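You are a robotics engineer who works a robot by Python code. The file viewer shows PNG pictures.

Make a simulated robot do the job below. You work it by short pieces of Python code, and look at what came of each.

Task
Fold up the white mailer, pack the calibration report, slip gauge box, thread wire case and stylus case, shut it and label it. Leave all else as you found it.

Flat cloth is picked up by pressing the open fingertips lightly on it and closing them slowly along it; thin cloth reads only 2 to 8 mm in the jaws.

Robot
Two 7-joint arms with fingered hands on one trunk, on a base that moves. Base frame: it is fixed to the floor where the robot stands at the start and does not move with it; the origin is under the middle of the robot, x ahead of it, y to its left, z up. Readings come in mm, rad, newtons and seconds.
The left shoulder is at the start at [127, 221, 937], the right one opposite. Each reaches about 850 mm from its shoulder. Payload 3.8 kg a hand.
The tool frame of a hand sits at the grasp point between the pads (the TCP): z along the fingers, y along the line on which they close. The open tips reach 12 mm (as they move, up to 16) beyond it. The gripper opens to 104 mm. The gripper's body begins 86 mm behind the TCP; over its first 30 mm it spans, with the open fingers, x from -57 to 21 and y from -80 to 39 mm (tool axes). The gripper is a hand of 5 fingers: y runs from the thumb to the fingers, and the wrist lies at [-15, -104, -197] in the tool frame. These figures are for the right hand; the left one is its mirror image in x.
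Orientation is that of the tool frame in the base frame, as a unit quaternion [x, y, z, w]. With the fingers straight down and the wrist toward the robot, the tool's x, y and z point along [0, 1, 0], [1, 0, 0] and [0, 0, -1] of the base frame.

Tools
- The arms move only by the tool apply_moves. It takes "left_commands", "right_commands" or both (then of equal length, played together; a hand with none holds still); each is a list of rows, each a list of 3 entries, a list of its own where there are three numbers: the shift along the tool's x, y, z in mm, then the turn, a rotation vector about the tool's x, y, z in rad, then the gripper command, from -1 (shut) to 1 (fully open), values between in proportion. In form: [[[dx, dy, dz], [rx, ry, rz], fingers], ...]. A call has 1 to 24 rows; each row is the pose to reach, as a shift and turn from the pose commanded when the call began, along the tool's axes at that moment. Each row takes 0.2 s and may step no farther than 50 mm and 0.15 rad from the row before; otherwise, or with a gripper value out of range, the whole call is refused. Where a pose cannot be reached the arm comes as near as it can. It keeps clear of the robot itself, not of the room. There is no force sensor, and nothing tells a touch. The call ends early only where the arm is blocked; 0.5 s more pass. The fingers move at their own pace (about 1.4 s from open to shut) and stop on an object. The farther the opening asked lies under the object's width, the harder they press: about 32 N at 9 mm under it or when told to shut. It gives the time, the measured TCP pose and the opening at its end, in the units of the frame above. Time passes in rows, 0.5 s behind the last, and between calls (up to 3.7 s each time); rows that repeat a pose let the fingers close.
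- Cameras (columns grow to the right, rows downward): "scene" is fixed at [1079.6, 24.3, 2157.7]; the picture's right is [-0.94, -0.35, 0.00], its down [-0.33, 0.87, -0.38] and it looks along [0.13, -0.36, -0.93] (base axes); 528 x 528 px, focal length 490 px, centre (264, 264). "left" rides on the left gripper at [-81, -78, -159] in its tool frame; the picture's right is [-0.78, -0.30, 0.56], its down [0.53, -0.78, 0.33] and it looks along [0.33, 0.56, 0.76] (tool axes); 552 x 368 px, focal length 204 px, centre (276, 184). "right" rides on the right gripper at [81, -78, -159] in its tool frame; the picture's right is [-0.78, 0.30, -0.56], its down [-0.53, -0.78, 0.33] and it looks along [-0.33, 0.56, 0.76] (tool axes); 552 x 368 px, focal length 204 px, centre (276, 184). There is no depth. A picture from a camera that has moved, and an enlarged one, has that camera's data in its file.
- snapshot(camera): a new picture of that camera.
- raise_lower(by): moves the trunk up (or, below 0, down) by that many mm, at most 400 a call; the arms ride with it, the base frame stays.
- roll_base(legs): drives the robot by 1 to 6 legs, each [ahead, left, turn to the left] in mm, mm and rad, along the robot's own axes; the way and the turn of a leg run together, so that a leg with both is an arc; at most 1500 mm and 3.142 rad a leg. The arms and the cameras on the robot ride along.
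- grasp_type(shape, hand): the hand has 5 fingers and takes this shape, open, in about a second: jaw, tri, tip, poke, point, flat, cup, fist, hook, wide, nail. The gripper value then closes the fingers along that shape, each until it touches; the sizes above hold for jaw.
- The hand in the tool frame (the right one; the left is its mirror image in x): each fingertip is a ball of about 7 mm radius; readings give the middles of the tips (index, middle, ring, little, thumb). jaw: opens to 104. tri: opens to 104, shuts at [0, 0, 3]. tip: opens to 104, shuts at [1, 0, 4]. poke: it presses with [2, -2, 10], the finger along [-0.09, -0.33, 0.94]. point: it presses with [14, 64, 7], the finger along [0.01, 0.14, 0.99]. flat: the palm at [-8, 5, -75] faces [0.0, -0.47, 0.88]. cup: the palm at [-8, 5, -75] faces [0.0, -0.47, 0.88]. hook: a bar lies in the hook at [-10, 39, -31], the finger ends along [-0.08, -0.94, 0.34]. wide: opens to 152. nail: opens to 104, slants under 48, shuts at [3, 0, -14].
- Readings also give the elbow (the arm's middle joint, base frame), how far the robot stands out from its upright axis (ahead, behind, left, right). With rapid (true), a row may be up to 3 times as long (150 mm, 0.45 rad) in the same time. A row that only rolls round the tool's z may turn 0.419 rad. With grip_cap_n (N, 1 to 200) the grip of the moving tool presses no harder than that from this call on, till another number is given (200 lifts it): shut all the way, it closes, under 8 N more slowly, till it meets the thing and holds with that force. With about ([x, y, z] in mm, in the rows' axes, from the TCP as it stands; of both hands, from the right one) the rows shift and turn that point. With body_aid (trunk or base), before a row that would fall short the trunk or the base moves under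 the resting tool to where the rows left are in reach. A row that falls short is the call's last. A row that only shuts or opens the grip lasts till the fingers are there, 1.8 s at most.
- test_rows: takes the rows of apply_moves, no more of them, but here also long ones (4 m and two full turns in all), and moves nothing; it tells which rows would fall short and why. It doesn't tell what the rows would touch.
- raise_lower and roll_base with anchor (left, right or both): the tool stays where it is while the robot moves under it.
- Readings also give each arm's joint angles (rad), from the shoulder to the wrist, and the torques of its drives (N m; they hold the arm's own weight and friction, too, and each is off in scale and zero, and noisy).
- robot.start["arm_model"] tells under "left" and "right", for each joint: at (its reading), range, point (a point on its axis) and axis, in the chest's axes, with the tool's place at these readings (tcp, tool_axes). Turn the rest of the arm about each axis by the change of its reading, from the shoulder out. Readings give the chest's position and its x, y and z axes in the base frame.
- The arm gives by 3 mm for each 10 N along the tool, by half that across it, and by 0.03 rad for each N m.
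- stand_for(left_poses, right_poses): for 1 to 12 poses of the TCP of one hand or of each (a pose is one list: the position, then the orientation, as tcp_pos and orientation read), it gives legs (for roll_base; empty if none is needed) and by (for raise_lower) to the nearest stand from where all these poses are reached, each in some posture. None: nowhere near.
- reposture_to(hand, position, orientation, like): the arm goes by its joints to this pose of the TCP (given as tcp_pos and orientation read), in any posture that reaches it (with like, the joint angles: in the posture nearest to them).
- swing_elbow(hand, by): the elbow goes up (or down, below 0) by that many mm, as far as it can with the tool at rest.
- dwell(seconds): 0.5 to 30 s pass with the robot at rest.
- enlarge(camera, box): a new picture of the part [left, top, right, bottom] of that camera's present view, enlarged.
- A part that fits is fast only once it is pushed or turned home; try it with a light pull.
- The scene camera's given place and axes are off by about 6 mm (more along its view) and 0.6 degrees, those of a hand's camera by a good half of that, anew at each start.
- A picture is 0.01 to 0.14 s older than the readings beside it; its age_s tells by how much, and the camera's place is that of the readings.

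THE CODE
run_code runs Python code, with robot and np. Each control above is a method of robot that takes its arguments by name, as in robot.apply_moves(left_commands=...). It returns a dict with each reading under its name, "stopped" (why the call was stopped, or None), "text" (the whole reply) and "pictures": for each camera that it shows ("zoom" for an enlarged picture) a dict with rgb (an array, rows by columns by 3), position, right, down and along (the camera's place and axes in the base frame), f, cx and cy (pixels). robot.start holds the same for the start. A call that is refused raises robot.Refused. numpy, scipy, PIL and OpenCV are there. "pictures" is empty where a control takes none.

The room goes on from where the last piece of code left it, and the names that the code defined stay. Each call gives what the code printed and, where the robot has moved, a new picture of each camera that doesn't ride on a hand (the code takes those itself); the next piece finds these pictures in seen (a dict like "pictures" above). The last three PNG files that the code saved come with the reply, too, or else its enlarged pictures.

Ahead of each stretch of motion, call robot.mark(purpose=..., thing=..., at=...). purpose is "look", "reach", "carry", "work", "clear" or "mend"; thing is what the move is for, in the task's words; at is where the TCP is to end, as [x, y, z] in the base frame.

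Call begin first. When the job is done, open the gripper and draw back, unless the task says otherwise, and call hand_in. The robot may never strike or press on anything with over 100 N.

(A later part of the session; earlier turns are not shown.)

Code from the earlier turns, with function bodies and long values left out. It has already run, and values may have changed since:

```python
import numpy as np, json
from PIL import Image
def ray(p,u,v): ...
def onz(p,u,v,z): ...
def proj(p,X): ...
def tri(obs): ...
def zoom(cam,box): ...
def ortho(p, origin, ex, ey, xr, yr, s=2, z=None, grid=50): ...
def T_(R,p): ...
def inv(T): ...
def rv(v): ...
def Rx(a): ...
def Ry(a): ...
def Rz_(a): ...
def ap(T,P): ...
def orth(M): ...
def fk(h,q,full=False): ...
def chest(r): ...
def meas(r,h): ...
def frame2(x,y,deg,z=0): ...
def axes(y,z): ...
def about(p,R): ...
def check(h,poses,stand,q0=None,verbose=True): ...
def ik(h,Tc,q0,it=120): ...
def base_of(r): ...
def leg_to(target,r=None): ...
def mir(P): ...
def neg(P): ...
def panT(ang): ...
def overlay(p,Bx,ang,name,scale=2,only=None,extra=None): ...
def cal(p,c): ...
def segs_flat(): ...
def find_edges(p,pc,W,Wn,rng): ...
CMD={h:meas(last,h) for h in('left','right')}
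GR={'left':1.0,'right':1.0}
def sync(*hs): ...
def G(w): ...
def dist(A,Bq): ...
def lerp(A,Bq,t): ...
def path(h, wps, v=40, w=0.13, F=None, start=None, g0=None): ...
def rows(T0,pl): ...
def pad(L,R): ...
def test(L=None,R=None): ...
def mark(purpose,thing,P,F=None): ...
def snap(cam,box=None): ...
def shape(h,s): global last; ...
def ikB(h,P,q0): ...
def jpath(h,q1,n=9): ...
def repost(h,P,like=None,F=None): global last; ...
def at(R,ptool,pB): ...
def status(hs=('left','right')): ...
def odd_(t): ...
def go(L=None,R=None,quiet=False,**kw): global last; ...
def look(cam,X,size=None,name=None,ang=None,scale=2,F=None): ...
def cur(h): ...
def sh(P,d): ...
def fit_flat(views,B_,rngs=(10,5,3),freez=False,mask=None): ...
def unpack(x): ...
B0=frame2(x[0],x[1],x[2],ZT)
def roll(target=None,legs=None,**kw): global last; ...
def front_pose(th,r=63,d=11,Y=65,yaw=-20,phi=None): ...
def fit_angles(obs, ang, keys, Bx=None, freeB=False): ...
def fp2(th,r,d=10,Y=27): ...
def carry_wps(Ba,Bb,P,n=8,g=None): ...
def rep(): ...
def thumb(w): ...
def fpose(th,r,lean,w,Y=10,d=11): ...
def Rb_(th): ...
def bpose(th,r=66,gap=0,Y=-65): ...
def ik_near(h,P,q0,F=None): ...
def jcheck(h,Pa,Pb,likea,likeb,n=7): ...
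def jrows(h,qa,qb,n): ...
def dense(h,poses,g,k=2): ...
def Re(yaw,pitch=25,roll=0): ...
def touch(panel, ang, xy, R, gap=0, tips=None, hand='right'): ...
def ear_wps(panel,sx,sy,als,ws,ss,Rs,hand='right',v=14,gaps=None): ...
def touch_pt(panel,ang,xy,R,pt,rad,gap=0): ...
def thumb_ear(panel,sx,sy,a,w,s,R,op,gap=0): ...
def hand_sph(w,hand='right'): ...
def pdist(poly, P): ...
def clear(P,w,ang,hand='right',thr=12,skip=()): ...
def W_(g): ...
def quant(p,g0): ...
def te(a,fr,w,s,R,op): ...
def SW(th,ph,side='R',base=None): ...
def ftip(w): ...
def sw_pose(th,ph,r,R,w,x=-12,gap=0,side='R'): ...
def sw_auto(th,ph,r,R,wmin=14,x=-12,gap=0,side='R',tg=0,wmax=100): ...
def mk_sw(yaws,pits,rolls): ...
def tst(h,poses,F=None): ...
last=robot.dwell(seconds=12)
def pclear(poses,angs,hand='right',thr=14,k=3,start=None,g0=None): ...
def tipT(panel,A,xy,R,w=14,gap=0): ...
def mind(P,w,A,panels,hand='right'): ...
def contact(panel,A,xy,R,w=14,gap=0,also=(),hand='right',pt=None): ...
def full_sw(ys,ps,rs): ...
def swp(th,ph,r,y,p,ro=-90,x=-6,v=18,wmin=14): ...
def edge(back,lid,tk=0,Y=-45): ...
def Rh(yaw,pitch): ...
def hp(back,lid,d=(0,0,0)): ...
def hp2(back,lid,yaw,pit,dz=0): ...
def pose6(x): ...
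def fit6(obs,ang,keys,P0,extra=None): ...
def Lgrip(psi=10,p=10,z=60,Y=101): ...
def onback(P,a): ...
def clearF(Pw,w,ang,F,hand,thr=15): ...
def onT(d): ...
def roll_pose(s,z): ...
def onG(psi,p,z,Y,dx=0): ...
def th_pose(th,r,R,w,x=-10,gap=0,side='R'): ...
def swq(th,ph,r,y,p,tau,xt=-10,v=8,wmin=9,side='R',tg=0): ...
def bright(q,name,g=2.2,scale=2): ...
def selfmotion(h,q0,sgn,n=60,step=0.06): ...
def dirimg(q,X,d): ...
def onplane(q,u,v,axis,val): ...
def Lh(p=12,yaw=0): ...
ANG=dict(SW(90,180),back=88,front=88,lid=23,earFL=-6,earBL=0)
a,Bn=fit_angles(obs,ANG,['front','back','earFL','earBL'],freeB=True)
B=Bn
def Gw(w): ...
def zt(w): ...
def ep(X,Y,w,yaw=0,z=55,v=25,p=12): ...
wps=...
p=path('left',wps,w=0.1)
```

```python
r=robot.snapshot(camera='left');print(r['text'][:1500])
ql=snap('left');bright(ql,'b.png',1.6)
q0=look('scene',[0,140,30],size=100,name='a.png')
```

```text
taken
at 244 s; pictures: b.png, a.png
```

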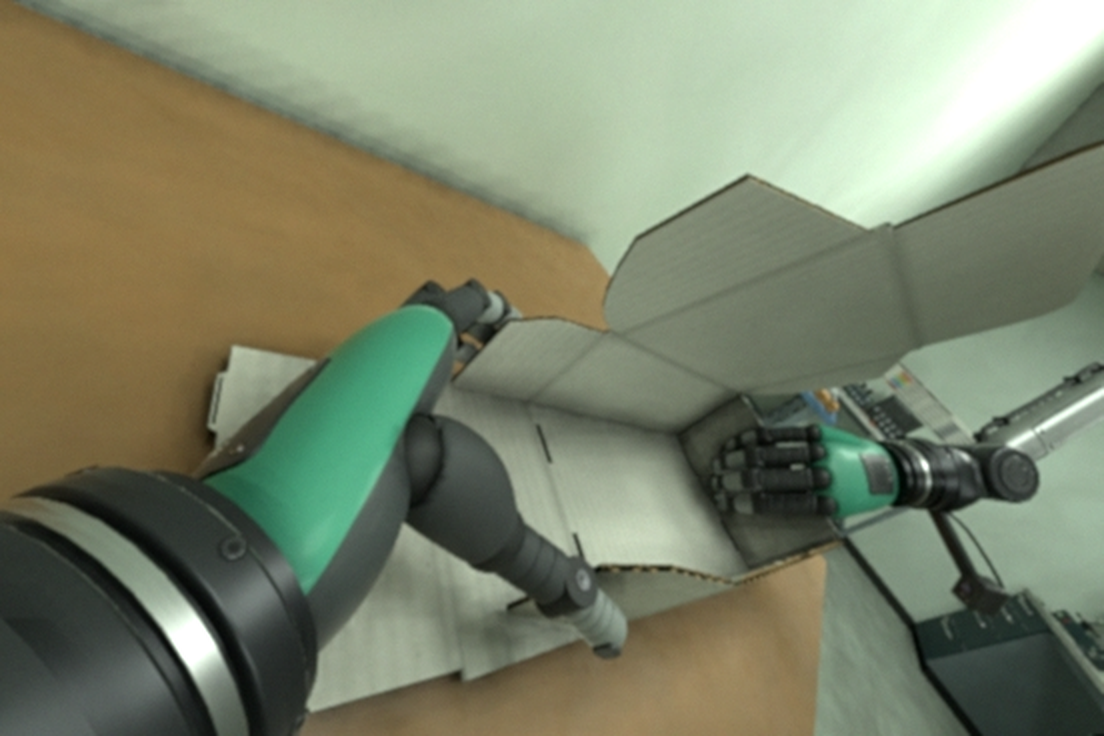

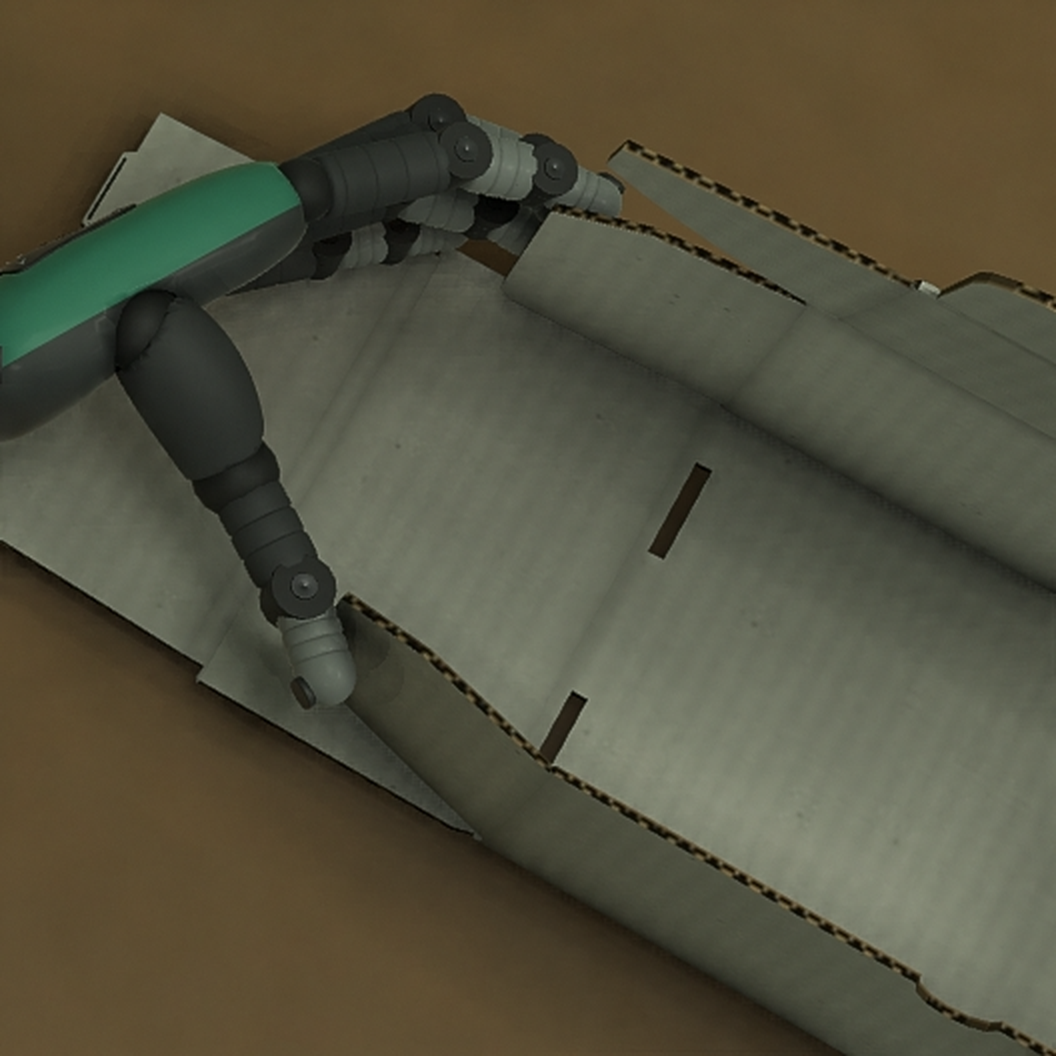

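```python
def et(X,Y,w,yaw=0,z=55,v=14,p=12): return (T_(Lh(p,yaw),[X,Y,z]),Gw(w),v)
wps=[et(28,158,80,v=12),et(54,148,46,v=12)]
p=path('left',wps);test(p)
mark('work','mailer: left ears',inv(B)@p[-1][0])
go(p)
q0=look('scene',[0,110,30],size=130,name='a.png',ang=ANG)
```

```text
5 rows: every row is in reach
left fingertips at the last pose, as now bent (base frame): [[908.0, -642.0, 914.0], [911.0, -644.0, 897.0], [915.0, -641.0, 882.0], [938.0, -642.0, 869.0], [937.0, -494.0, 908.0]]
left tcpB [ 52.32 150.03  57.  ] lag [-1.68  2.03  2.  ] rot [ 3.98  0.5  -0.95] w 130.6 q [1.3, 0.78, -1.83, 0.95, 0.22, 1.05, 2.45] elb [-319.43  277.06  260.  ]
   tipsB [[122.0, 152.9, 63.5], [124.6, 157.2, 47.7], [121.1, 160.3, 30.7], [117.7, 183.0, 20.3], [-16.9, 154.4, 58.1]] 
   tipsT [[-5.8, 69.7, -4.3], [10.6, 72.3, -5.1], [-0.1, -69.2, -4.4]] tau [15.96, 2.28, 6.78, -1.55, 0.88, 0.1, -0.1]
at 247 s; pictures: scene, a.png
```

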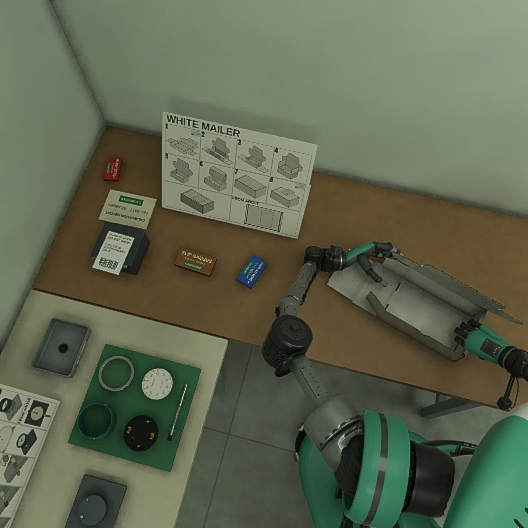

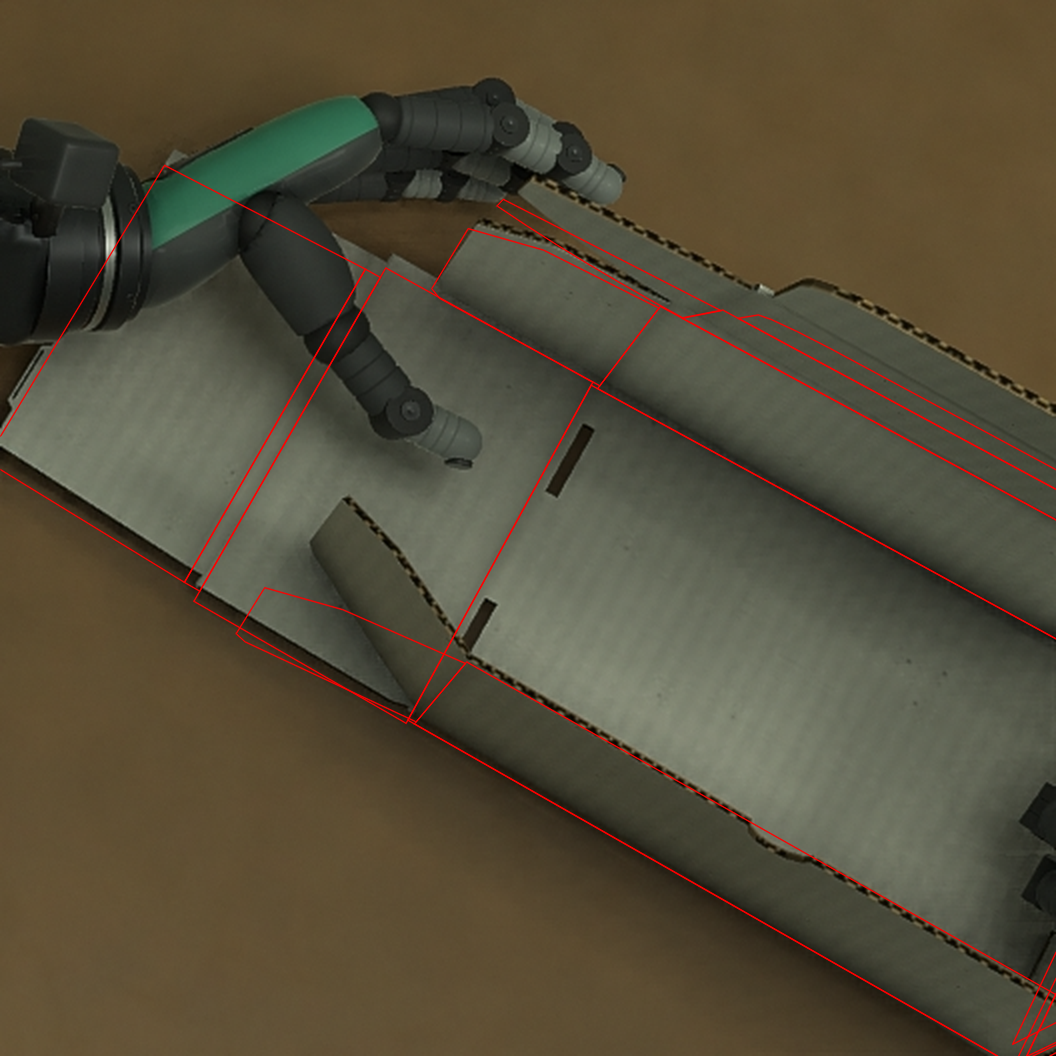

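```python
import re
def tipsnow(h):
    t=robot.test_rows(**{h+'_commands':[[[0,0,0],[0,0,0],GR[h]]]})['text'];m=re.search(r'\[\[.*\]\]',t)
    X=np.array(eval(m.group(0)));return ap(inv(CMD[h]),X)
print(tipsnow('left'))
print(last['text'])
ql=snap('left');bright(ql,'b.png',1.6)
```

```text
[[ -6.8   30.12   3.14]
 [  9.5   30.54   3.4 ]
 [ 25.64  30.2   -0.39]
 [ 41.45  33.45 -12.24]
 [ -0.55 -34.39   2.57]]
t: 245.5
left_tcp_pos: [916.4, -565.0, 907.0]
left_orientation: [0.775, -0.074, -0.625, -0.06]
left_grip_width: 130.6
left_shape: wide
left_fingertips: [[-5.8, 69.7, -4.3], [10.6, 72.3, -5.1], [27.9, 68.8, -4.5], [42.8, 65.4, -24.5], [-0.1, -69.2, -4.4]]
left_joint angles: [1.302, 0.775, -1.833, 0.948, 0.225, 1.054, 2.454]
left_joint torques: [15.96, 2.28, 6.78, -1.55, 0.88, 0.1, -0.1]
left_elbow: [1111.3, -223.9, 1110.0]
right_tcp_pos: [670.6, -456.3, 867.1]
right_orientation: [0.744, 0.633, -0.097, 0.192]
right_grip_width: 10.0
right_shape: jaw
right_fingertips: [[5.2, 11.0, 3.2], [-11.3, 12.4, 2.1], [-26.9, 12.1, -0.4], [-42.9, 12.5, -13.8], [0.2, -6.6, 1.5]]
right_joint angles: [-0.972, 2.559, 0.449, 2.213, 2.717, 0.442, -1.393]
right_joint torques: [5.55, 2.44, 2.23, -0.06, -0.37, -0.3, -0.45]
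right_elbow: [346.4, -349.9, 1290.8]
left joints allow a turn about the tool's z of: [0.349, -0.524]
trunk travel left (down, up): [-270.0, 187.0]
robot x, y, heading: [674.0, -31.3, -1.43]
stands out: [658.0, 372.0, 466.0, 445.0]
chest position: [673.1, -28.8, 1198.8]
chest axes: [[0.1377, -0.9863, -0.0913], [0.9904, 0.1383, 0.0003], [0.0123, -0.0904, 0.9958]]
at 248 s; pictures: scene, b.png
```

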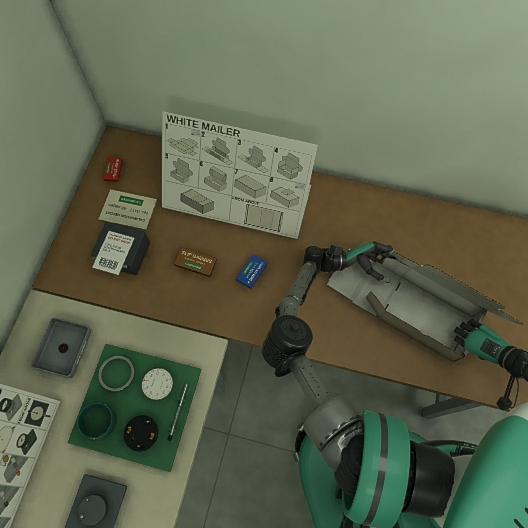

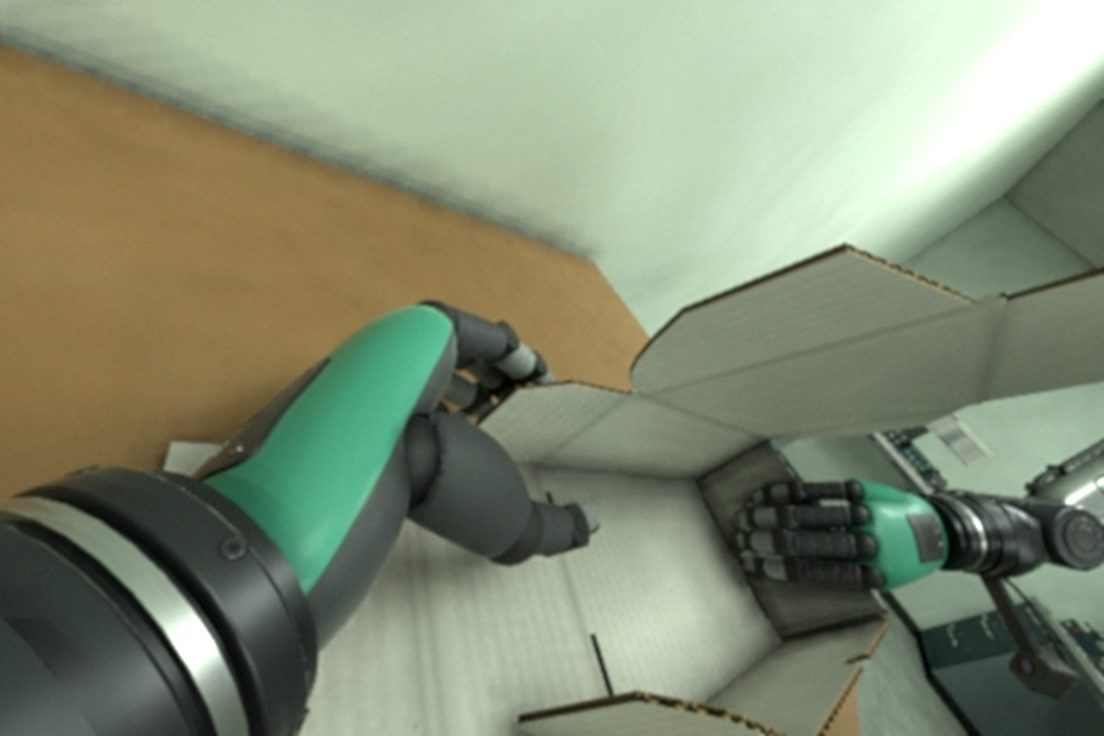

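```python
q0=look('scene',[0,110,30],size=130,name='a.png')
print(onplane(q0,347,498,2,66.5),onplane(q0,483,222,2,66.5),onplane(q0,469,657,2,84),onplane(q0,570,461,2,3))
def ef(X,Y,yaw,w=72,z=60,v=12,p=12): return (at(Lh(p,yaw),[-6,w/2+7,3],[X,Y,z]),Gw(w),v)
wps=[ef(82,160,-12),ef(63,166,-20),ef(45,161,-21),ef(32,152,-18),ef(36,143,-9),ef(43,128,0)]
p=path('left',wps,w=0.1)
for P,g in p:
    Pb=inv(B)@P;w=76*(g+1);print(ap(Pb,[0,-w/2-8,3]),ap(Pb,[-6,w/2+7,3]),round(w),clear(Pb,w,dict(ANG,earFL=30),'left',10,skip=('earBL',)))
test(p)
```

```text
[-38.04 168.41  66.5 ] [ 75.68 174.28  66.5 ] [-73.04 110.61  84.  ] [ 42.21 106.96   3.  ]
[ 12.28 158.28  54.28] [ 83.44 150.98  60.15] 57 ['sideL:lit0 9', 'bench:lit0 8']
[  1.9  172.38  54.18] [ 82.56 157.3   60.05] 67 ['sideL:lit0 10', 'bench:lit0 8']
[ -7.53 184.56  54.13] [ 76.44 161.75  60.  ] 72 ['sideL:lit0 7', 'bench:lit0 8']
[-16.18 194.45  54.13] [ 65.74 165.13  60.  ] 72 ['sideL:lit0 4', 'spL:lit0 6', 'inL:lit0 8', 'bench:lit0 8']
[-26.54 195.24  54.13] [ 54.53 163.65  60.  ] 72 ['sideL:lit0 4', 'spL:lit0 5', 'inL:lit0 6', 'bench:lit0 8']
[-37.28 191.98  54.13] [ 43.67 160.07  60.  ] 72 ['sideL:lit0 4', 'spL:lit0 5', 'inL:lit1 7', 'bench:lit0 8']
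[-46.66 183.44  54.13] [ 35.31 154.28  60.  ] 72 ['earFL:th0 5', 'sideL:lit0 4', 'spL:lit1 7', 'inL:lit1 7', 'bench:lit0 8']
[-50.25 171.92  54.13] [ 33.59 148.65  60.  ] 72 ['earFL:th0 -1', 'sideL:lit0 4', 'spL:lit1 7', 'inL:lit1 8', 'bench:lit0 8']
[-49.76 158.39  54.13] [ 35.91 143.22  60.  ] 72 ['earFL:th0 -9', 'sideL:lit0 4', 'spL:lit1 8', 'inL:lit1 9', 'bench:lit0 8']
[-47.06 143.84  54.13] [ 39.56 135.63  60.  ] 72 ['earFL:th0 -11', 'sideL:lit0 4', 'spL:lit1 9', 'inL:lit2 10', 'bench:lit0 8']
[-44.   129.25  54.13] [ 43. 128.  60.] 72 ['earFL:th1 -12', 'sideL:lit0 4', 'spL:lit2 10', 'bench:lit0 8']
11 rows: left hand would fall short: row 3, 4, 5, 6 (row 3: the arm is stretched; short by 4.0 mm and 0.035 rad; another posture of the arm reaches the last pose; with body_aid the robot looks for a place from which the rows are in reach)
left fingertips at the last pose, as now bent (base frame): [[898.0, -539.0, 911.0], [902.0, -540.0, 894.0], [909.0, -541.0, 879.0], [923.0, -547.0, 866.0], [913.0, -476.0, 905.0]]
at 248 s; pictures: scene, a.png
```

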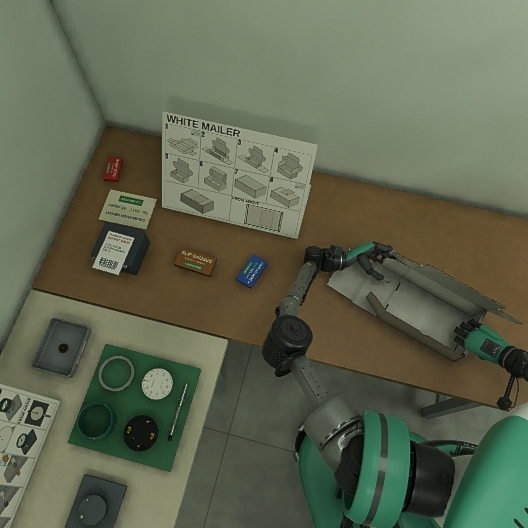

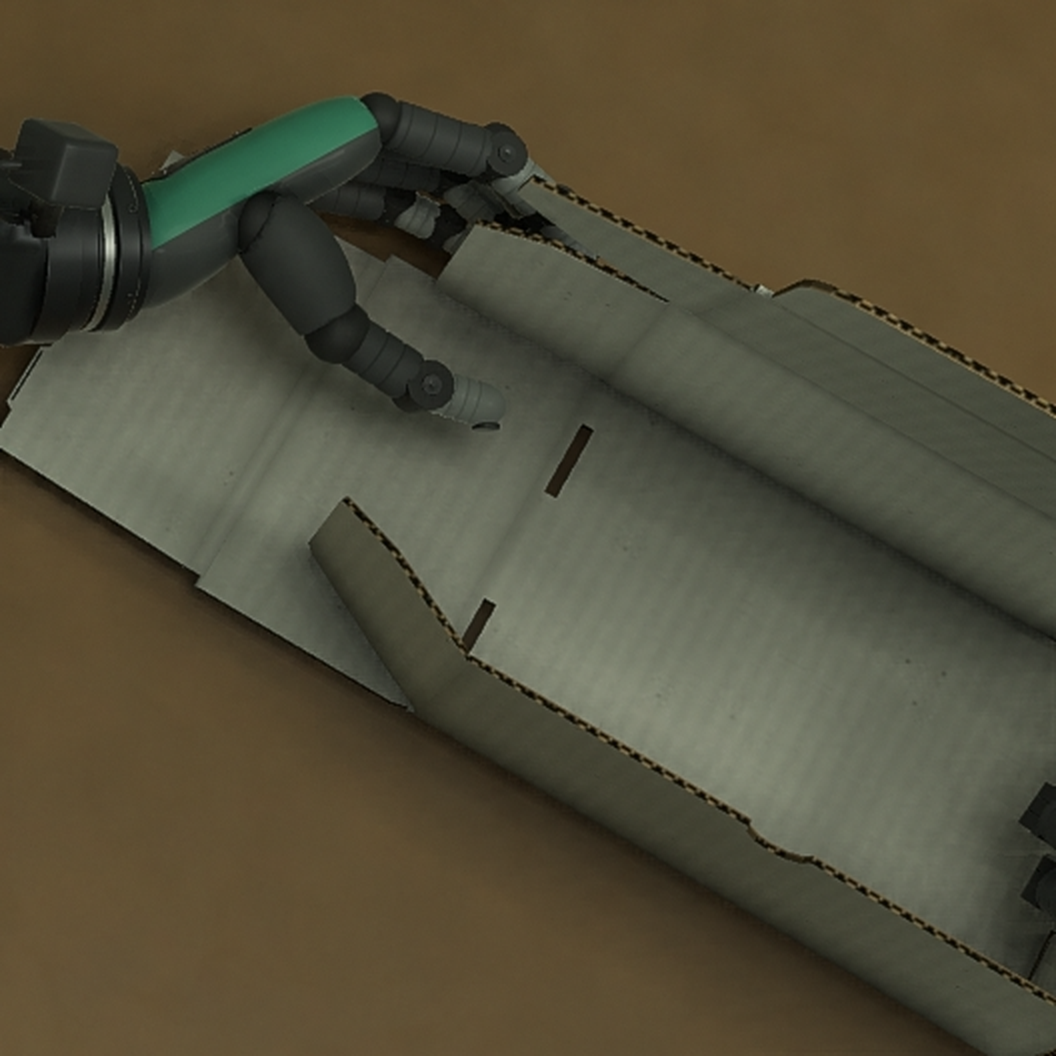

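```python
wps=[ef(80,160,-3,z=61),ef(64,165,-8,z=61),ef(47,161,-14,z=61),ef(34,153,-16,z=61),ef(37,144,-9,z=61),ef(44,128,0,z=61)]
p=path('left',wps,w=0.1)
for P,g in p:
    Pb=inv(B)@P;w=76*(g+1);print(ap(Pb,[0,-w/2-8,3]),ap(Pb,[-6,w/2+7,3]),round(w))
test(p)
```

```text
[  9.77 154.09  54.71] [ 82.24 151.16  60.58] 58
[ -3.44 163.38  55.05] [ 80.46 158.23  60.91] 69
[-13.94 171.66  55.13] [ 72.56 162.33  61.  ] 72
[-23.61 178.87  55.13] [ 62.21 164.57  61.  ] 72
[-34.25 182.32  55.13] [ 50.29 161.75  61.  ] 72
[-44.05 180.37  55.13] [ 39.61 156.44  61.  ] 72
[-49.17 171.65  55.13] [ 35.08 149.93  61.  ] 72
[-48.44 157.15  55.13] [ 37.43 143.08  61.  ] 72
[-45.84 143.2   55.13] [ 40.83 135.52  61.  ] 72
[-43.   129.25  55.13] [ 44. 128.  61.] 72
10 rows: every row is in reach
left fingertips at the last pose, as now bent (base frame): [[898.0, -540.0, 912.0], [902.0, -541.0, 895.0], [909.0, -542.0, 880.0], [923.0, -548.0, 867.0], [913.0, -477.0, 906.0]]
at 248 s; pictures: scene
```

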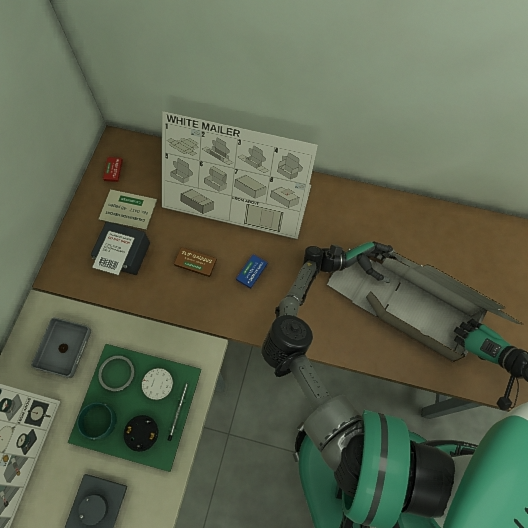

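```python
W8=80
wps=[ef(80,160,-3,W8,z=61),ef(64,165,-8,W8,z=61),ef(47,162,-14,W8,z=61),ef(34,154,-17,W8,z=61),ef(37,145,-9,W8,z=61),ef(44,136,-2,W8,z=61)]
p=path('left',wps,w=0.1);test(p)
mark('work','mailer: left ears',inv(B)@p[-1][0])
go(p)
q0=look('scene',[0,110,30],size=130,name='a.png',ang=ANG)
```

```text
9 rows: every row is in reach
left fingertips at the last pose, as now bent (base frame): [[907.0, -538.0, 912.0], [911.0, -539.0, 895.0], [918.0, -540.0, 880.0], [932.0, -547.0, 867.0], [924.0, -475.0, 906.0]]
left tcpB [ -3.55 142.96  57.8 ] lag [-0.72  1.14  2.05] rot [ 1.76 -3.39  0.73] w 79.6 q [1.3, 0.97, -1.83, 1.22, 0.19, 1.0, 2.4] elb [-366.46  302.44  269.3 ]
   tipsB [[40.9, 135.6, 62.1], [44.0, 140.1, 46.4], [44.0, 147.8, 30.8], [43.9, 164.2, 20.2], [-51.6, 141.9, 57.1]] 
   tipsT [[-5.3, 44.7, 4.8], [11.0, 47.6, 3.6], [0.0, -48.0, 2.8]] tau [12.75, 1.77, 7.25, -0.11, 0.72, 0.44, -0.1]
at 250 s; pictures: scene, a.png
```

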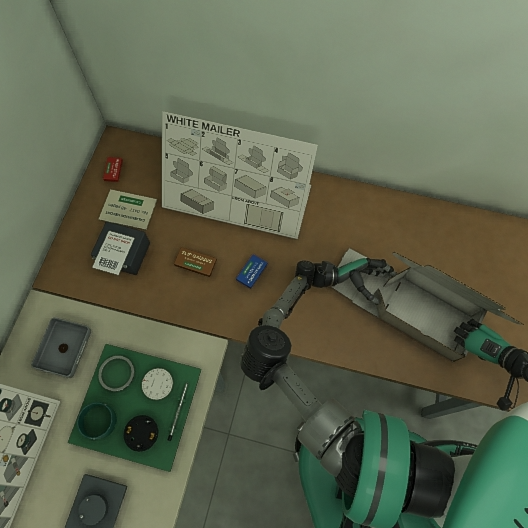

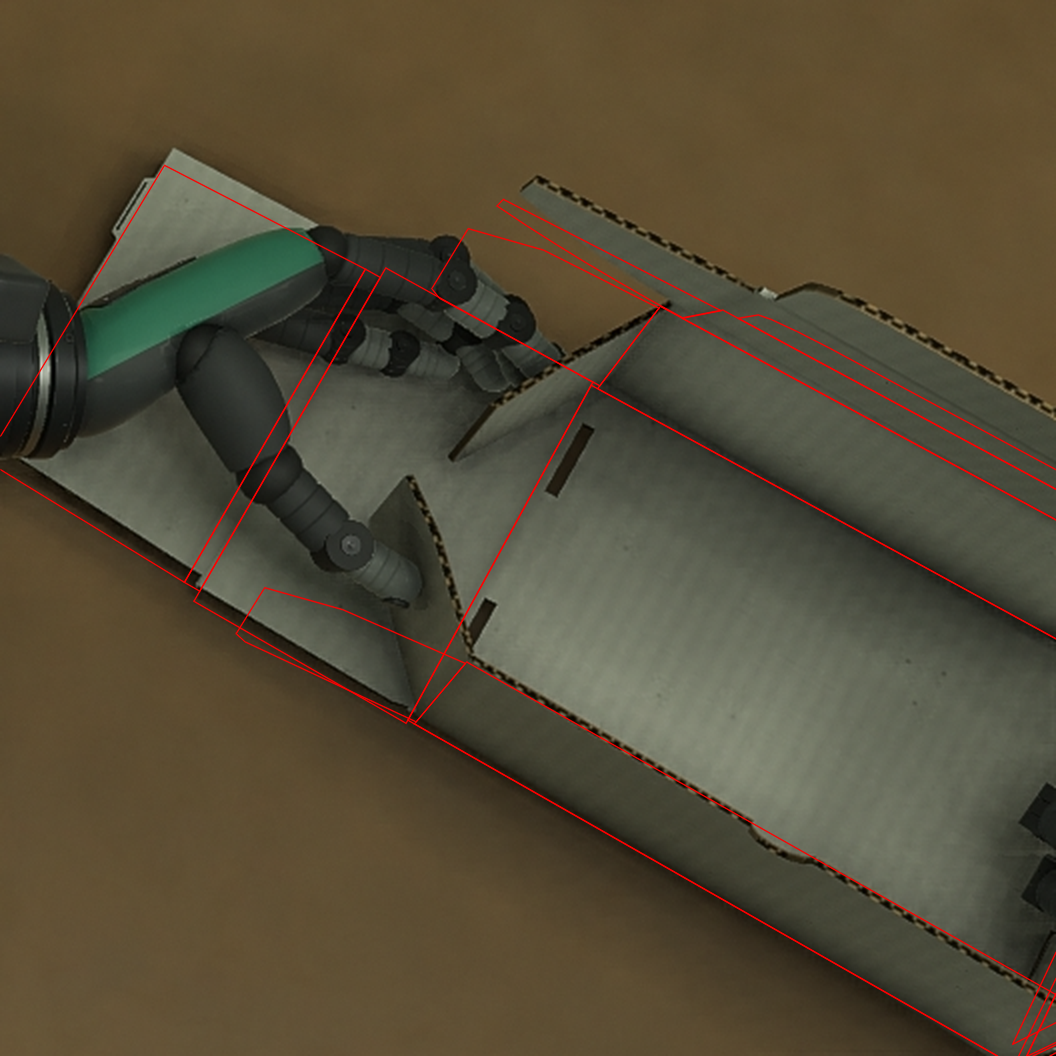

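```python
wps=[et(2,128,62,v=6,z=55),et(3,100,58,v=7,z=55)]
p=path('left',wps,w=0.1);test(p)
mark('work','mailer: left ears',inv(B)@p[-1][0])
go(p);status(['right'])
q0=look('scene',[0,70,30],size=130,name='a.png',ang=ANG);print(tipsnow('left'))
```

```text
7 rows: every row is in reach
left fingertips at the last pose, as now bent (base frame): [[864.0, -550.0, 910.0], [867.0, -552.0, 894.0], [874.0, -554.0, 879.0], [891.0, -556.0, 868.0], [883.0, -459.0, 905.0]]
left tcpB [  3.25 100.68  57.1 ] lag [0.25 0.68 2.1 ] rot [ 3.27 -5.22 -1.69] w 54.0 q [1.31, 0.98, -1.85, 1.37, 0.25, 0.84, 2.34] elb [-370.59  303.28  275.1 ]
   tipsB [[37.3, 95.4, 61.2], [39.0, 98.6, 45.6], [40.9, 106.0, 31.1], [42.7, 120.8, 18.5], [-30.9, 97.5, 55.8]] 
   tipsT [[-4.9, 34.1, 4.3], [11.0, 35.7, 4.4], [0.4, -34.2, 3.4]] tau [12.52, 1.3, 7.82, -0.13, 0.63, 0.47, -0.1]
right tcpB [  -8.16 -111.79   17.1 ] lag [-2.03  0.58  7.16] rot [ 1.   19.75 -0.91] w 9.9 q [-0.97, 2.56, 0.45, 2.22, 2.72, 0.44, -1.4] elb [ -51.35 -450.32  440.8 ]
   tipsB [[-12.4, -100.4, 14.0], [2.7, -100.0, 21.3], [15.7, -100.1, 29.9], [26.1, -101.5, 47.8], [-7.4, -118.0, 14.6]] 
   tipsT [[5.2, 11.0, 3.2], [-11.6, 11.6, 2.4], [0.2, -6.6, 1.5]] tau [5.6, 2.9, 2.18, -0.27, -0.26, -0.38, -0.4]
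[[ -6.86  36.44   3.43]
 [ 10.58  35.68   3.13]
 [ 25.78  36.32  -1.06]
 [ 41.55  38.59 -12.72]
 [ -0.47 -40.42   2.2 ]]
at 252 s; pictures: scene, a.png
```

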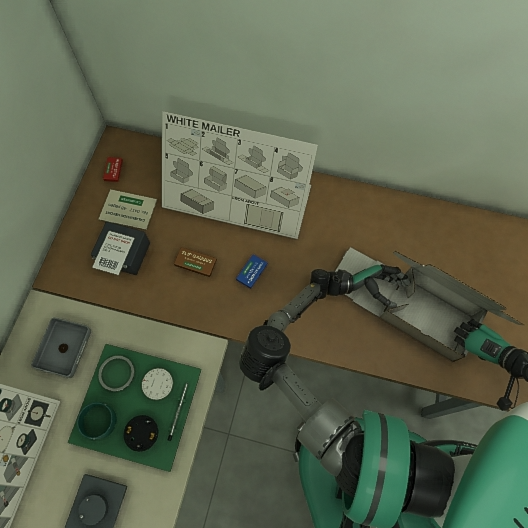

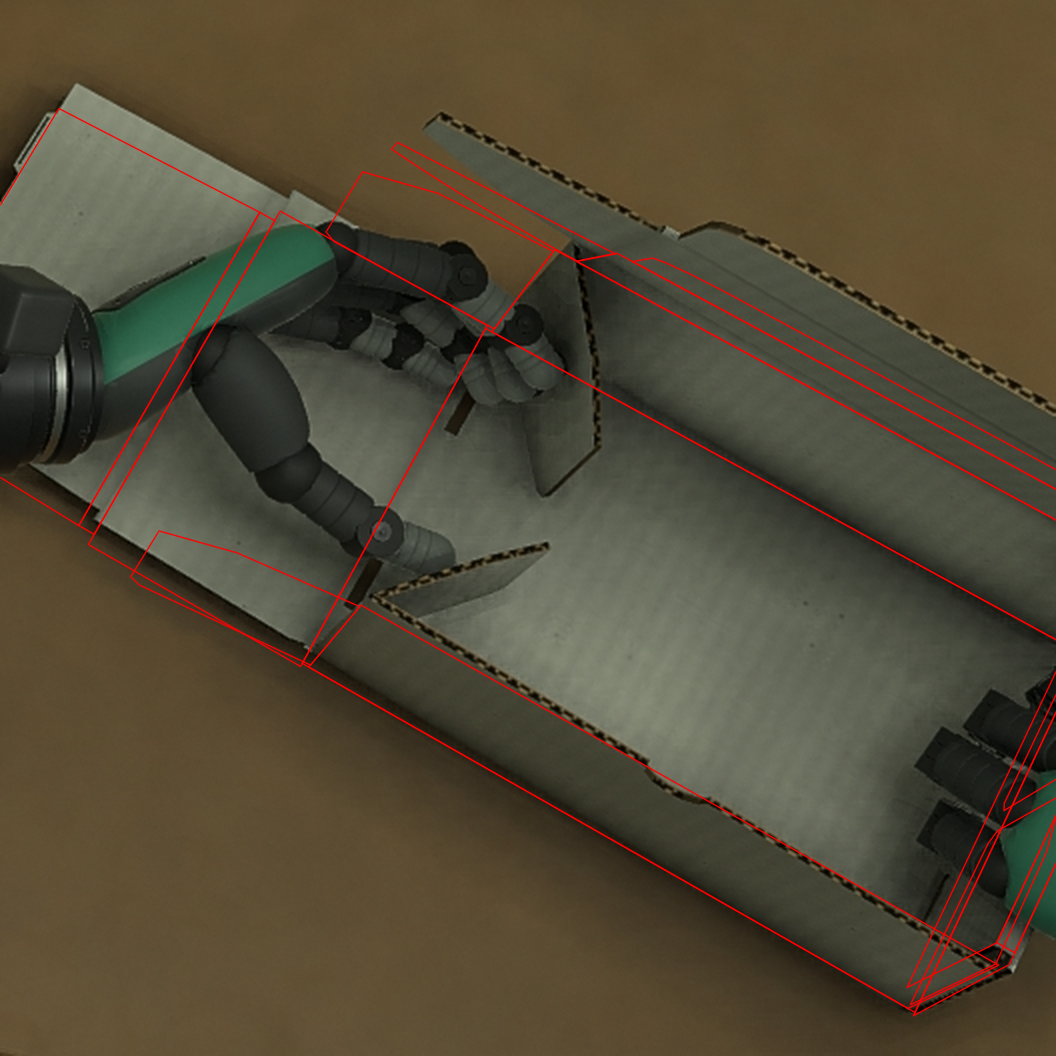

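```python
wps=[et(6,77,58,v=7,z=54)]
p=path('left',wps,w=0.1)
mark('work','mailer: left ears',inv(B)@p[-1][0])
go(p);status(['right'])
q0=look('scene',[0,70,30],size=130,name='a.png');print(tipsnow('left'))
```

```text
left tcpB [ 5.26 78.06 53.9 ] lag [-0.74  1.06 -0.1 ] rot [ 3.27 -5.22 -1.69] w 53.8 q [1.3, 0.96, -1.84, 1.42, 0.26, 0.78, 2.32] elb [-367.72  302.1   266.3 ]
   tipsB [[39.3, 72.8, 58.0], [39.4, 77.4, 42.2], [42.9, 83.3, 27.9], [44.7, 98.1, 15.3], [-27.4, 75.8, 52.7]] 
   tipsT [[-4.9, 34.1, 4.3], [11.5, 34.1, 3.1], [0.5, -32.7, 2.5]] tau [12.33, 0.95, 7.82, -0.26, 0.56, 0.56, -0.09]
right tcpB [  -8.18 -111.69   17.1 ] lag [-2.05  0.68  7.16] rot [ 1.43 19.63 -2.4 ] w 9.9 q [-0.97, 2.56, 0.45, 2.22, 2.72, 0.44, -1.4] elb [ -51.35 -450.32  440.8 ]
   tipsB [[-12.4, -100.3, 14.0], [2.7, -99.9, 21.3], [15.7, -100.1, 29.9], [26.1, -101.5, 47.8], [-7.4, -117.9, 14.6]] 
   tipsT [[5.2, 11.0, 3.2], [-11.6, 11.6, 2.4], [0.2, -6.6, 1.5]] tau [6.51, 3.41, 1.68, 0.21, -0.17, -0.26, -0.45]
[[ -6.97  32.87   3.95]
 [  9.74  32.9    2.29]
 [ 25.79  35.7   -1.09]
 [ 41.56  37.97 -12.76]
 [ -1.37 -33.99   1.62]]
at 254 s; pictures: scene, a.png
```

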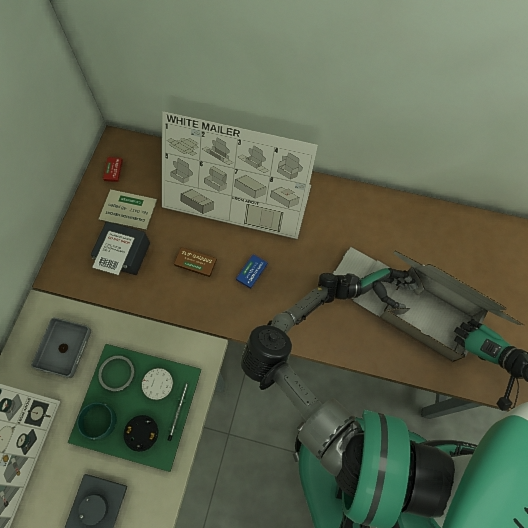

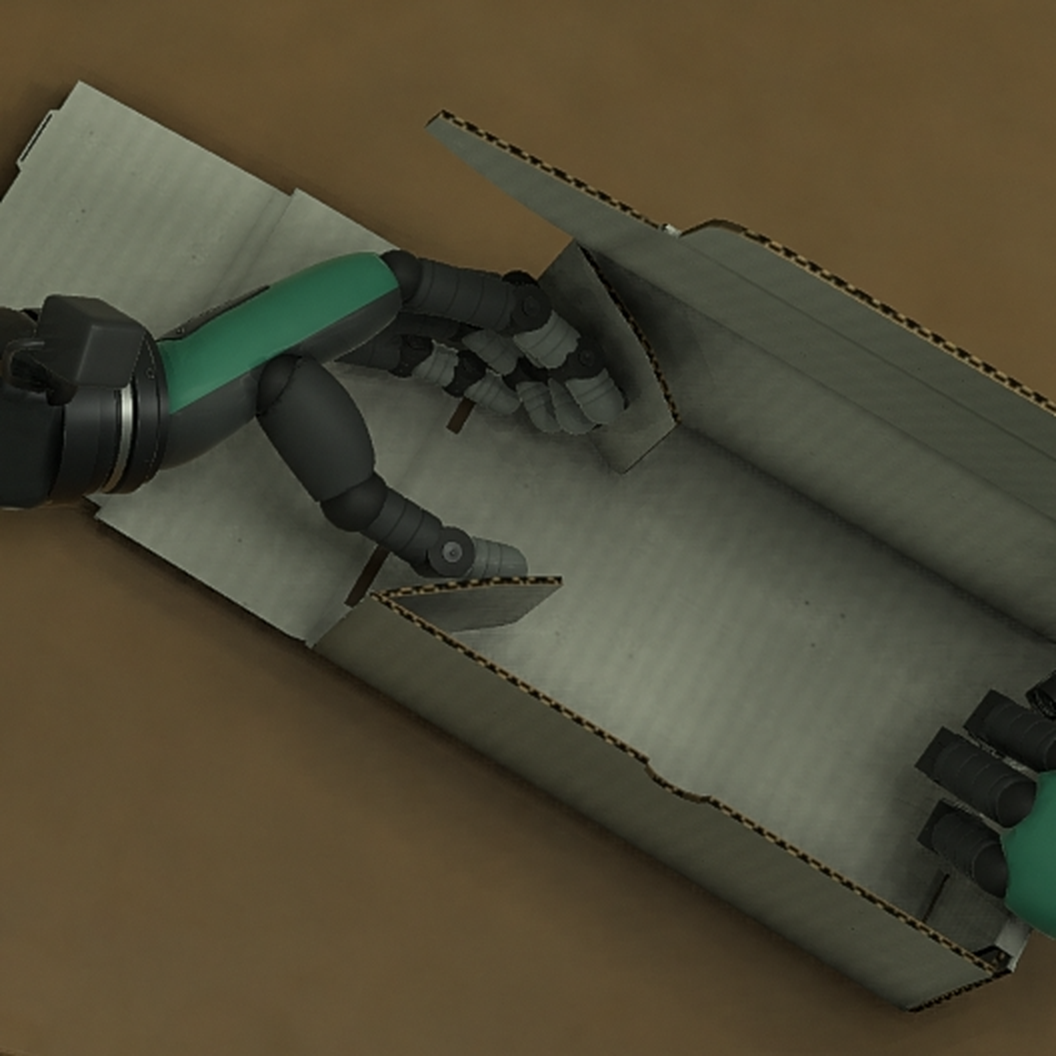

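```python
obs=[(q0,'sideL',(73.3,195),297,188),(q0,'sideL',(-73.3,195),96,516),(q0,'inL',(66.5,281),79,82),
(q0,'earBL',(135.5,177.5,-1.5),678,420),(q0,'earBL',(79,177.5,-3),628,470),(q0,'earFL',(-135.5,177.5,-1.5),562,581),
(q0,'front',(-153,110,-1.5),375,596),(q0,'back',(153,110,-1.5),579,242),(q0,'front',(-153,-110.5,-1.5),1006,972),(q0,'sideR',(-73.3,-113,-3),912,1011),(q0,'wingL',(261,174,-1.5),441,114)]
a,Bn=fit_angles(obs,dict(ANG,earFL=140,earBL=140),['front','back','earFL','earBL','lid'],freeB=True)
```

```text
{'front': np.float64(86.7), 'back': np.float64(92.7), 'earFL': np.float64(142.4), 'earBL': np.float64(155.0), 'lid': np.float64(18.1)} [ 5.34 -1.5  -1.54] res [2.55 2.17 2.13 1.13 1.16 0.47 2.54 1.91 3.37 3.49 4.75]
at 254 s; pictures: none, as the robot has not moved
```

```python
B=Bn; ANG.update(front=88,back=91,earFL=143,earBL=148,lid=19)
last=robot.dwell(seconds=18)
import linecache
ks=[k for k in linecache.cache if not k.endswith('.py') or 'site-packages' not in k and 'lib/python' not in k]
print(len(ks),ks[:3],ks[-3:])
```

```text
159 ['code0', 'code1', 'code2'] ['code155', 'code156', 'code157']
at 272 s; pictures: scene
```

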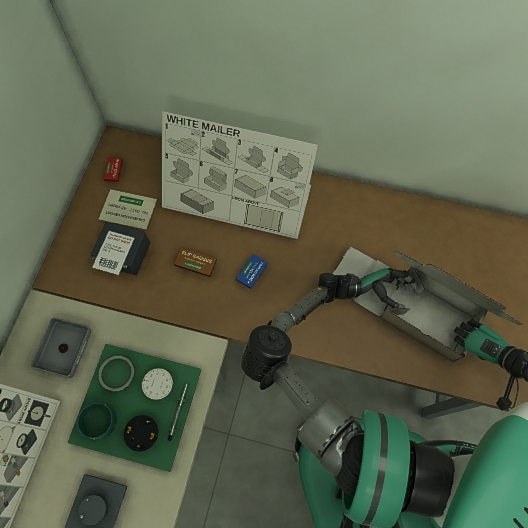

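```python
sc=snap('scene',[130,150,350,370])
im=ortho(sc,ap(B,[0,0,0]),B[:3,:3]@[0,-1,0],B[:3,:3]@[1,0,0],(-760,-200),(-340,120),s=2)
Image.fromarray(im).save('a.png')
print((inv(B0)@B)[:3,3],np.degrees(np.arctan2((inv(B0)@B)[1,0],(inv(B0)@B)[0,0])))
def TILT(a,dy=0): return T_(np.eye(3),[0,dy,0])@about([0,-114.5,0],Rx(a))
Q5=cur('right')
for a,dy in((10,0),(15,0),(20,0),(20,-30),(20,-60),(24,0)):
    print(a,dy,tst('right',[(TILT(a*t,dy*t)@Q5,-1) for t in (.25,.5,.75,1)]))
```

```text
[23.76 -6.07  0.  ] -18.791251188618457
10 0 every row is in reach
15 0 every row is in reach
20 0 every row is in reach
20 -30 every row is in reach
20 -60 every row is in reach
24 0 every row is in reach
at 272 s; pictures: scene, a.png
```

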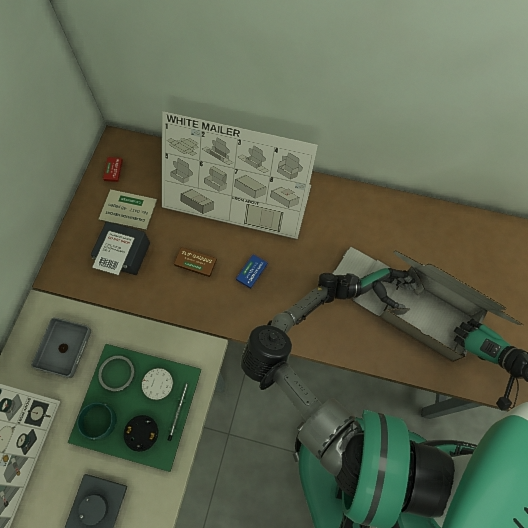

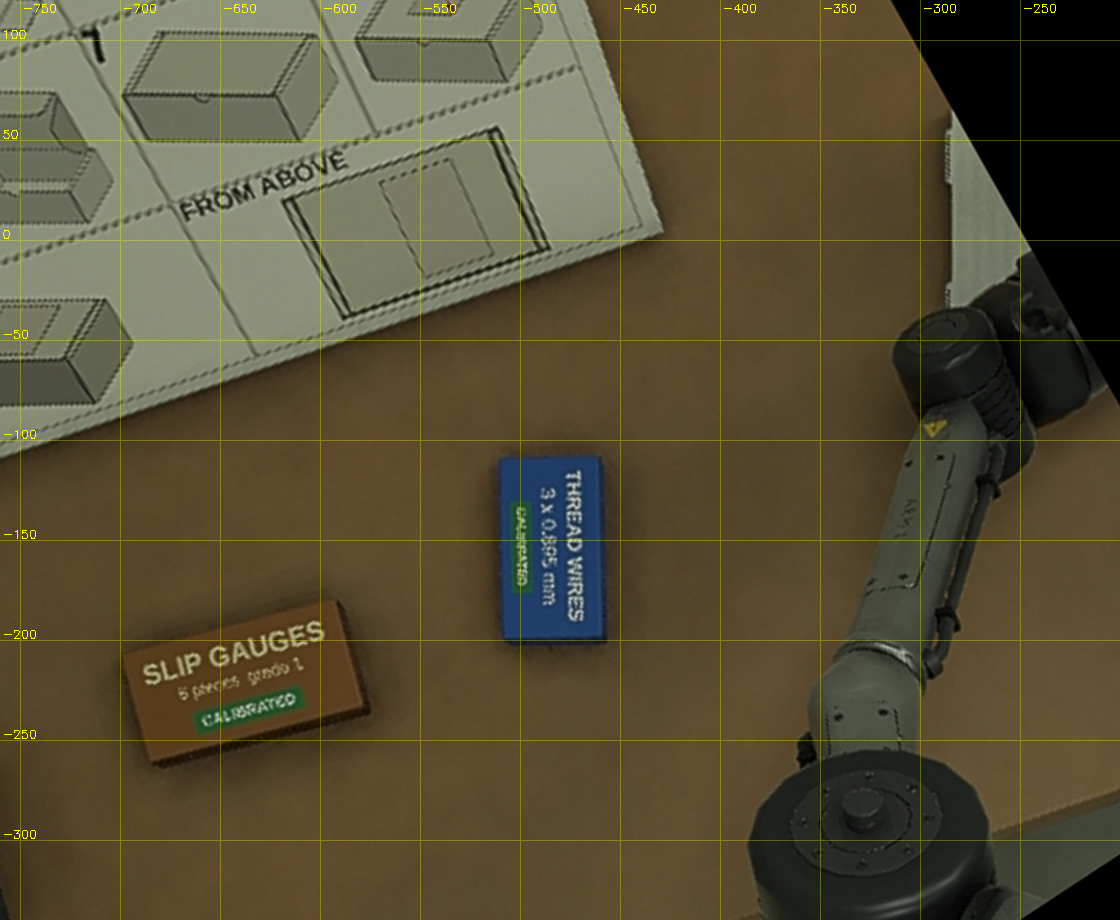

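```python
MY=np.diag([1,-1,1,1.]);MX=np.diag([-1,1,1,1.])
def ML(P): return MY@P@MX
def Le(y,p,ro): return ML(T_(Re(y,p,ro),[0,0,0]))[:3,:3]
def SL(th,ph): return SW(th,ph,'L')
def lsw(th,ph,r,y,p,ro=-90,x=-8,v=18,wmin=14,tg=0,tau=0,w=None,gap=0):
    R=Ry(-tau)@Re(y,p,ro)
    if w is None: P,w=sw_auto(th,ph,r,R,x=x,wmin=wmin,tg=tg,gap=gap)
    else: P=sw_pose(th,ph,r,R,w,x,gap)
    return (ML(P),Gw(w),v,th,ph)
def Ww(g): return 76*(g+1)
def chk(P,g,A,F=None,thr=14):
    F=np.eye(4) if F is None else F
    print(P[:3,3].round(0),'w',round(Ww(g)),'wrist',ap(P,[15,-104,-197]).round(0),'cam',ap(P,[-81,-78,-159]).round(0),clearF(B@P,Ww(g),A,B@F,'left',thr))
ANG.update(earFL=88,earBL=88,sideL=0,spL=0,inL=0)
outA=[(T_(Lh(12),[5,150,57]),Gw(58),16),(T_(Le(-14,15,-18),[-40,200,80]),Gw(30),35),(T_(Le(-40,22,-60),[-128,240,90]),Gw(14),40)]
P0=cur('left');g0=GR['left']
for P,g in path('left',outA): chk(inv(B)@P,g,ANG)
print(tst('left',outA))
print('entry')
F20=TILT(20)
for yaw,pit,ro,xyz in((-40,22,-60,(-70,243,78)),(-40,22,-60,(-25,243,78)),(-35,20,-65,(-20,243,80)),(-35,20,-65,(-20,240,92))):
    P=T_(Le(yaw,pit,ro),xyz);chk(P,Gw(14),ANG,F20);print('   ',tst('left',[(outA[-1][0],0),(P,0)]))
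print('raise')
seq=[(50,32,56,-30,19,-72),(68,38,57,-22,24,-80),(88,44,55,-14,33,-87),(90,60,51,-9,45,-90),(89,80,48,-6,53,-90),(89,105,47,-5,61,-90)]
S=[lsw(th,ph,r,y,p,ro,x=-12,tg=(10 if th<80 else 0),w=(14 if th<60 else None)) for th,ph,r,y,p,ro in seq]
for s in S: chk(s[0],s[1],SL(s[3],s[4]))
print(tst('left',outA[-1:]+S))
```

```text
[-0. 94. 55.] w 58 wrist [-108.  288.   81.] cam [-81. 231. 167.] ['base:lit0 6', 'earBL:idx1 -9', 'earFL:th0 -9', 'sideL:lit0 5', 'spL:palm 14', 'bench:lit0 8']
[  1. 110.  55.] w 58 wrist [-106.  304.   82.] cam [-79. 247. 168.] ['earBL:idx0 -6', 'earFL:th0 -8', 'sideL:lit0 5', 'bench:lit0 8']
[  3. 126.  56.] w 58 wrist [-103.  321.   82.] cam [-76. 264. 168.] ['earBL:idx0 -1', 'earFL:th0 -1', 'sideL:lit0 6', 'spL:lit2 13', 'inL:lit2 14', 'bench:lit0 9']
[  4. 141.  57.] w 58 wrist [-100.  337.   83.] cam [-74. 280. 169.] ['sideL:lit0 7', 'spL:lit1 11', 'inL:lit2 12', 'bench:lit0 10']
[ -2. 158.  61.] w 53 wrist [-113.  351.   85.] cam [-90. 293. 171.] ['sideL:lit0 13', 'bench:lit0 16']
[-19. 176.  69.] w 43 wrist [-143.  361.   86.] cam [-126.  302.  173.] ['bench:lit0 28']
[-35. 195.  78.] w 33 wrist [-172.  371.   86.] cam [-160.  310.  173.] []
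[-51. 205.  81.] w 28 wrist [-196.  375.   86.] cam [-190.  309.  170.] []
[-66. 212.  83.] w 25 wrist [-218.  376.   86.] cam [-217.  304.  164.] []
[-82. 219.  85.] w 22 wrist [-239.  378.   84.] cam [-243.  300.  157.] []
[-97. 226.  86.] w 20 wrist [-260.  379.   81.] cam [-268.  296.  148.] []
[-113.  233.   88.] w 17 wrist [-280.  381.   78.] cam [-291.  293.  137.] []
[-128.  240.   90.] w 14 wrist [-299.  383.   73.] cam [-313.  291.  124.] []
every row is in reach
entry
[-70. 243.  78.] w 14 wrist [-241.  386.   61.] cam [-255.  294.  112.] ['inL:idx2 12', 'bench:wrist 23']
    every row is in reach
[-25. 243.  78.] w 14 wrist [-196.  386.   61.] cam [-210.  294.  112.] ['inL:idx2 8', 'bench:wrist 23']
    every row is in reach
[-20. 243.  80.] w 14 wrist [-171.  405.   53.] cam [-200.  315.  100.] ['inL:idx2 7', 'bench:wrist 15']
    every row is in reach
[-20. 240.  92.] w 14 wrist [-171.  402.   65.] cam [-200.  312.  112.] ['inL:idx1 -2', 'bench:wrist 27']
    every row is in reach
raise
[-21. 195. 113.] w 14 wrist [-147.  377.   80.] cam [-192.  289.  119.] ['inL:idx0 0']
[-27. 156. 111.] w 62 wrist [-113.  361.   95.] cam [-177.  279.  118.] ['sideL:th0 10', 'spL:th0 10', 'inL:idx0 0']
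[-22. 109. 109.] w 64 wrist [-66. 327. 128.] cam [-146.  256.  134.] ['wingL:lit2 9', 'earFL:th0 3', 'sideL:th0 -1', 'spL:th0 4', 'inL:idx0 0']
[-18. 100. 102.] w 60 wrist [-37. 312. 168.] cam [-125.  252.  159.] ['lid:lit2 7', 'wingL:palm 3', 'earFL:th0 0', 'sideL:th0 -1', 'spL:th0 5', 'inL:idx0 0']
[-17.  97.  90.] w 60 wrist [-23. 299. 185.] cam [-114.  246.  170.] ['lid:lit2 7', 'wingL:palm 0', 'earFL:th0 1', 'sideL:th0 -1', 'spL:th0 10', 'inL:idx0 0']
[-17.  94.  74.] w 58 wrist [-18. 281. 196.] cam [-110.  232.  175.] ['lid:lit3 8', 'wingL:palm 2', 'earFL:th0 1', 'sideL:th0 -1', 'spL:th0 14', 'inL:mid0 0']
every row is in reach
at 272 s; pictures: scene
```

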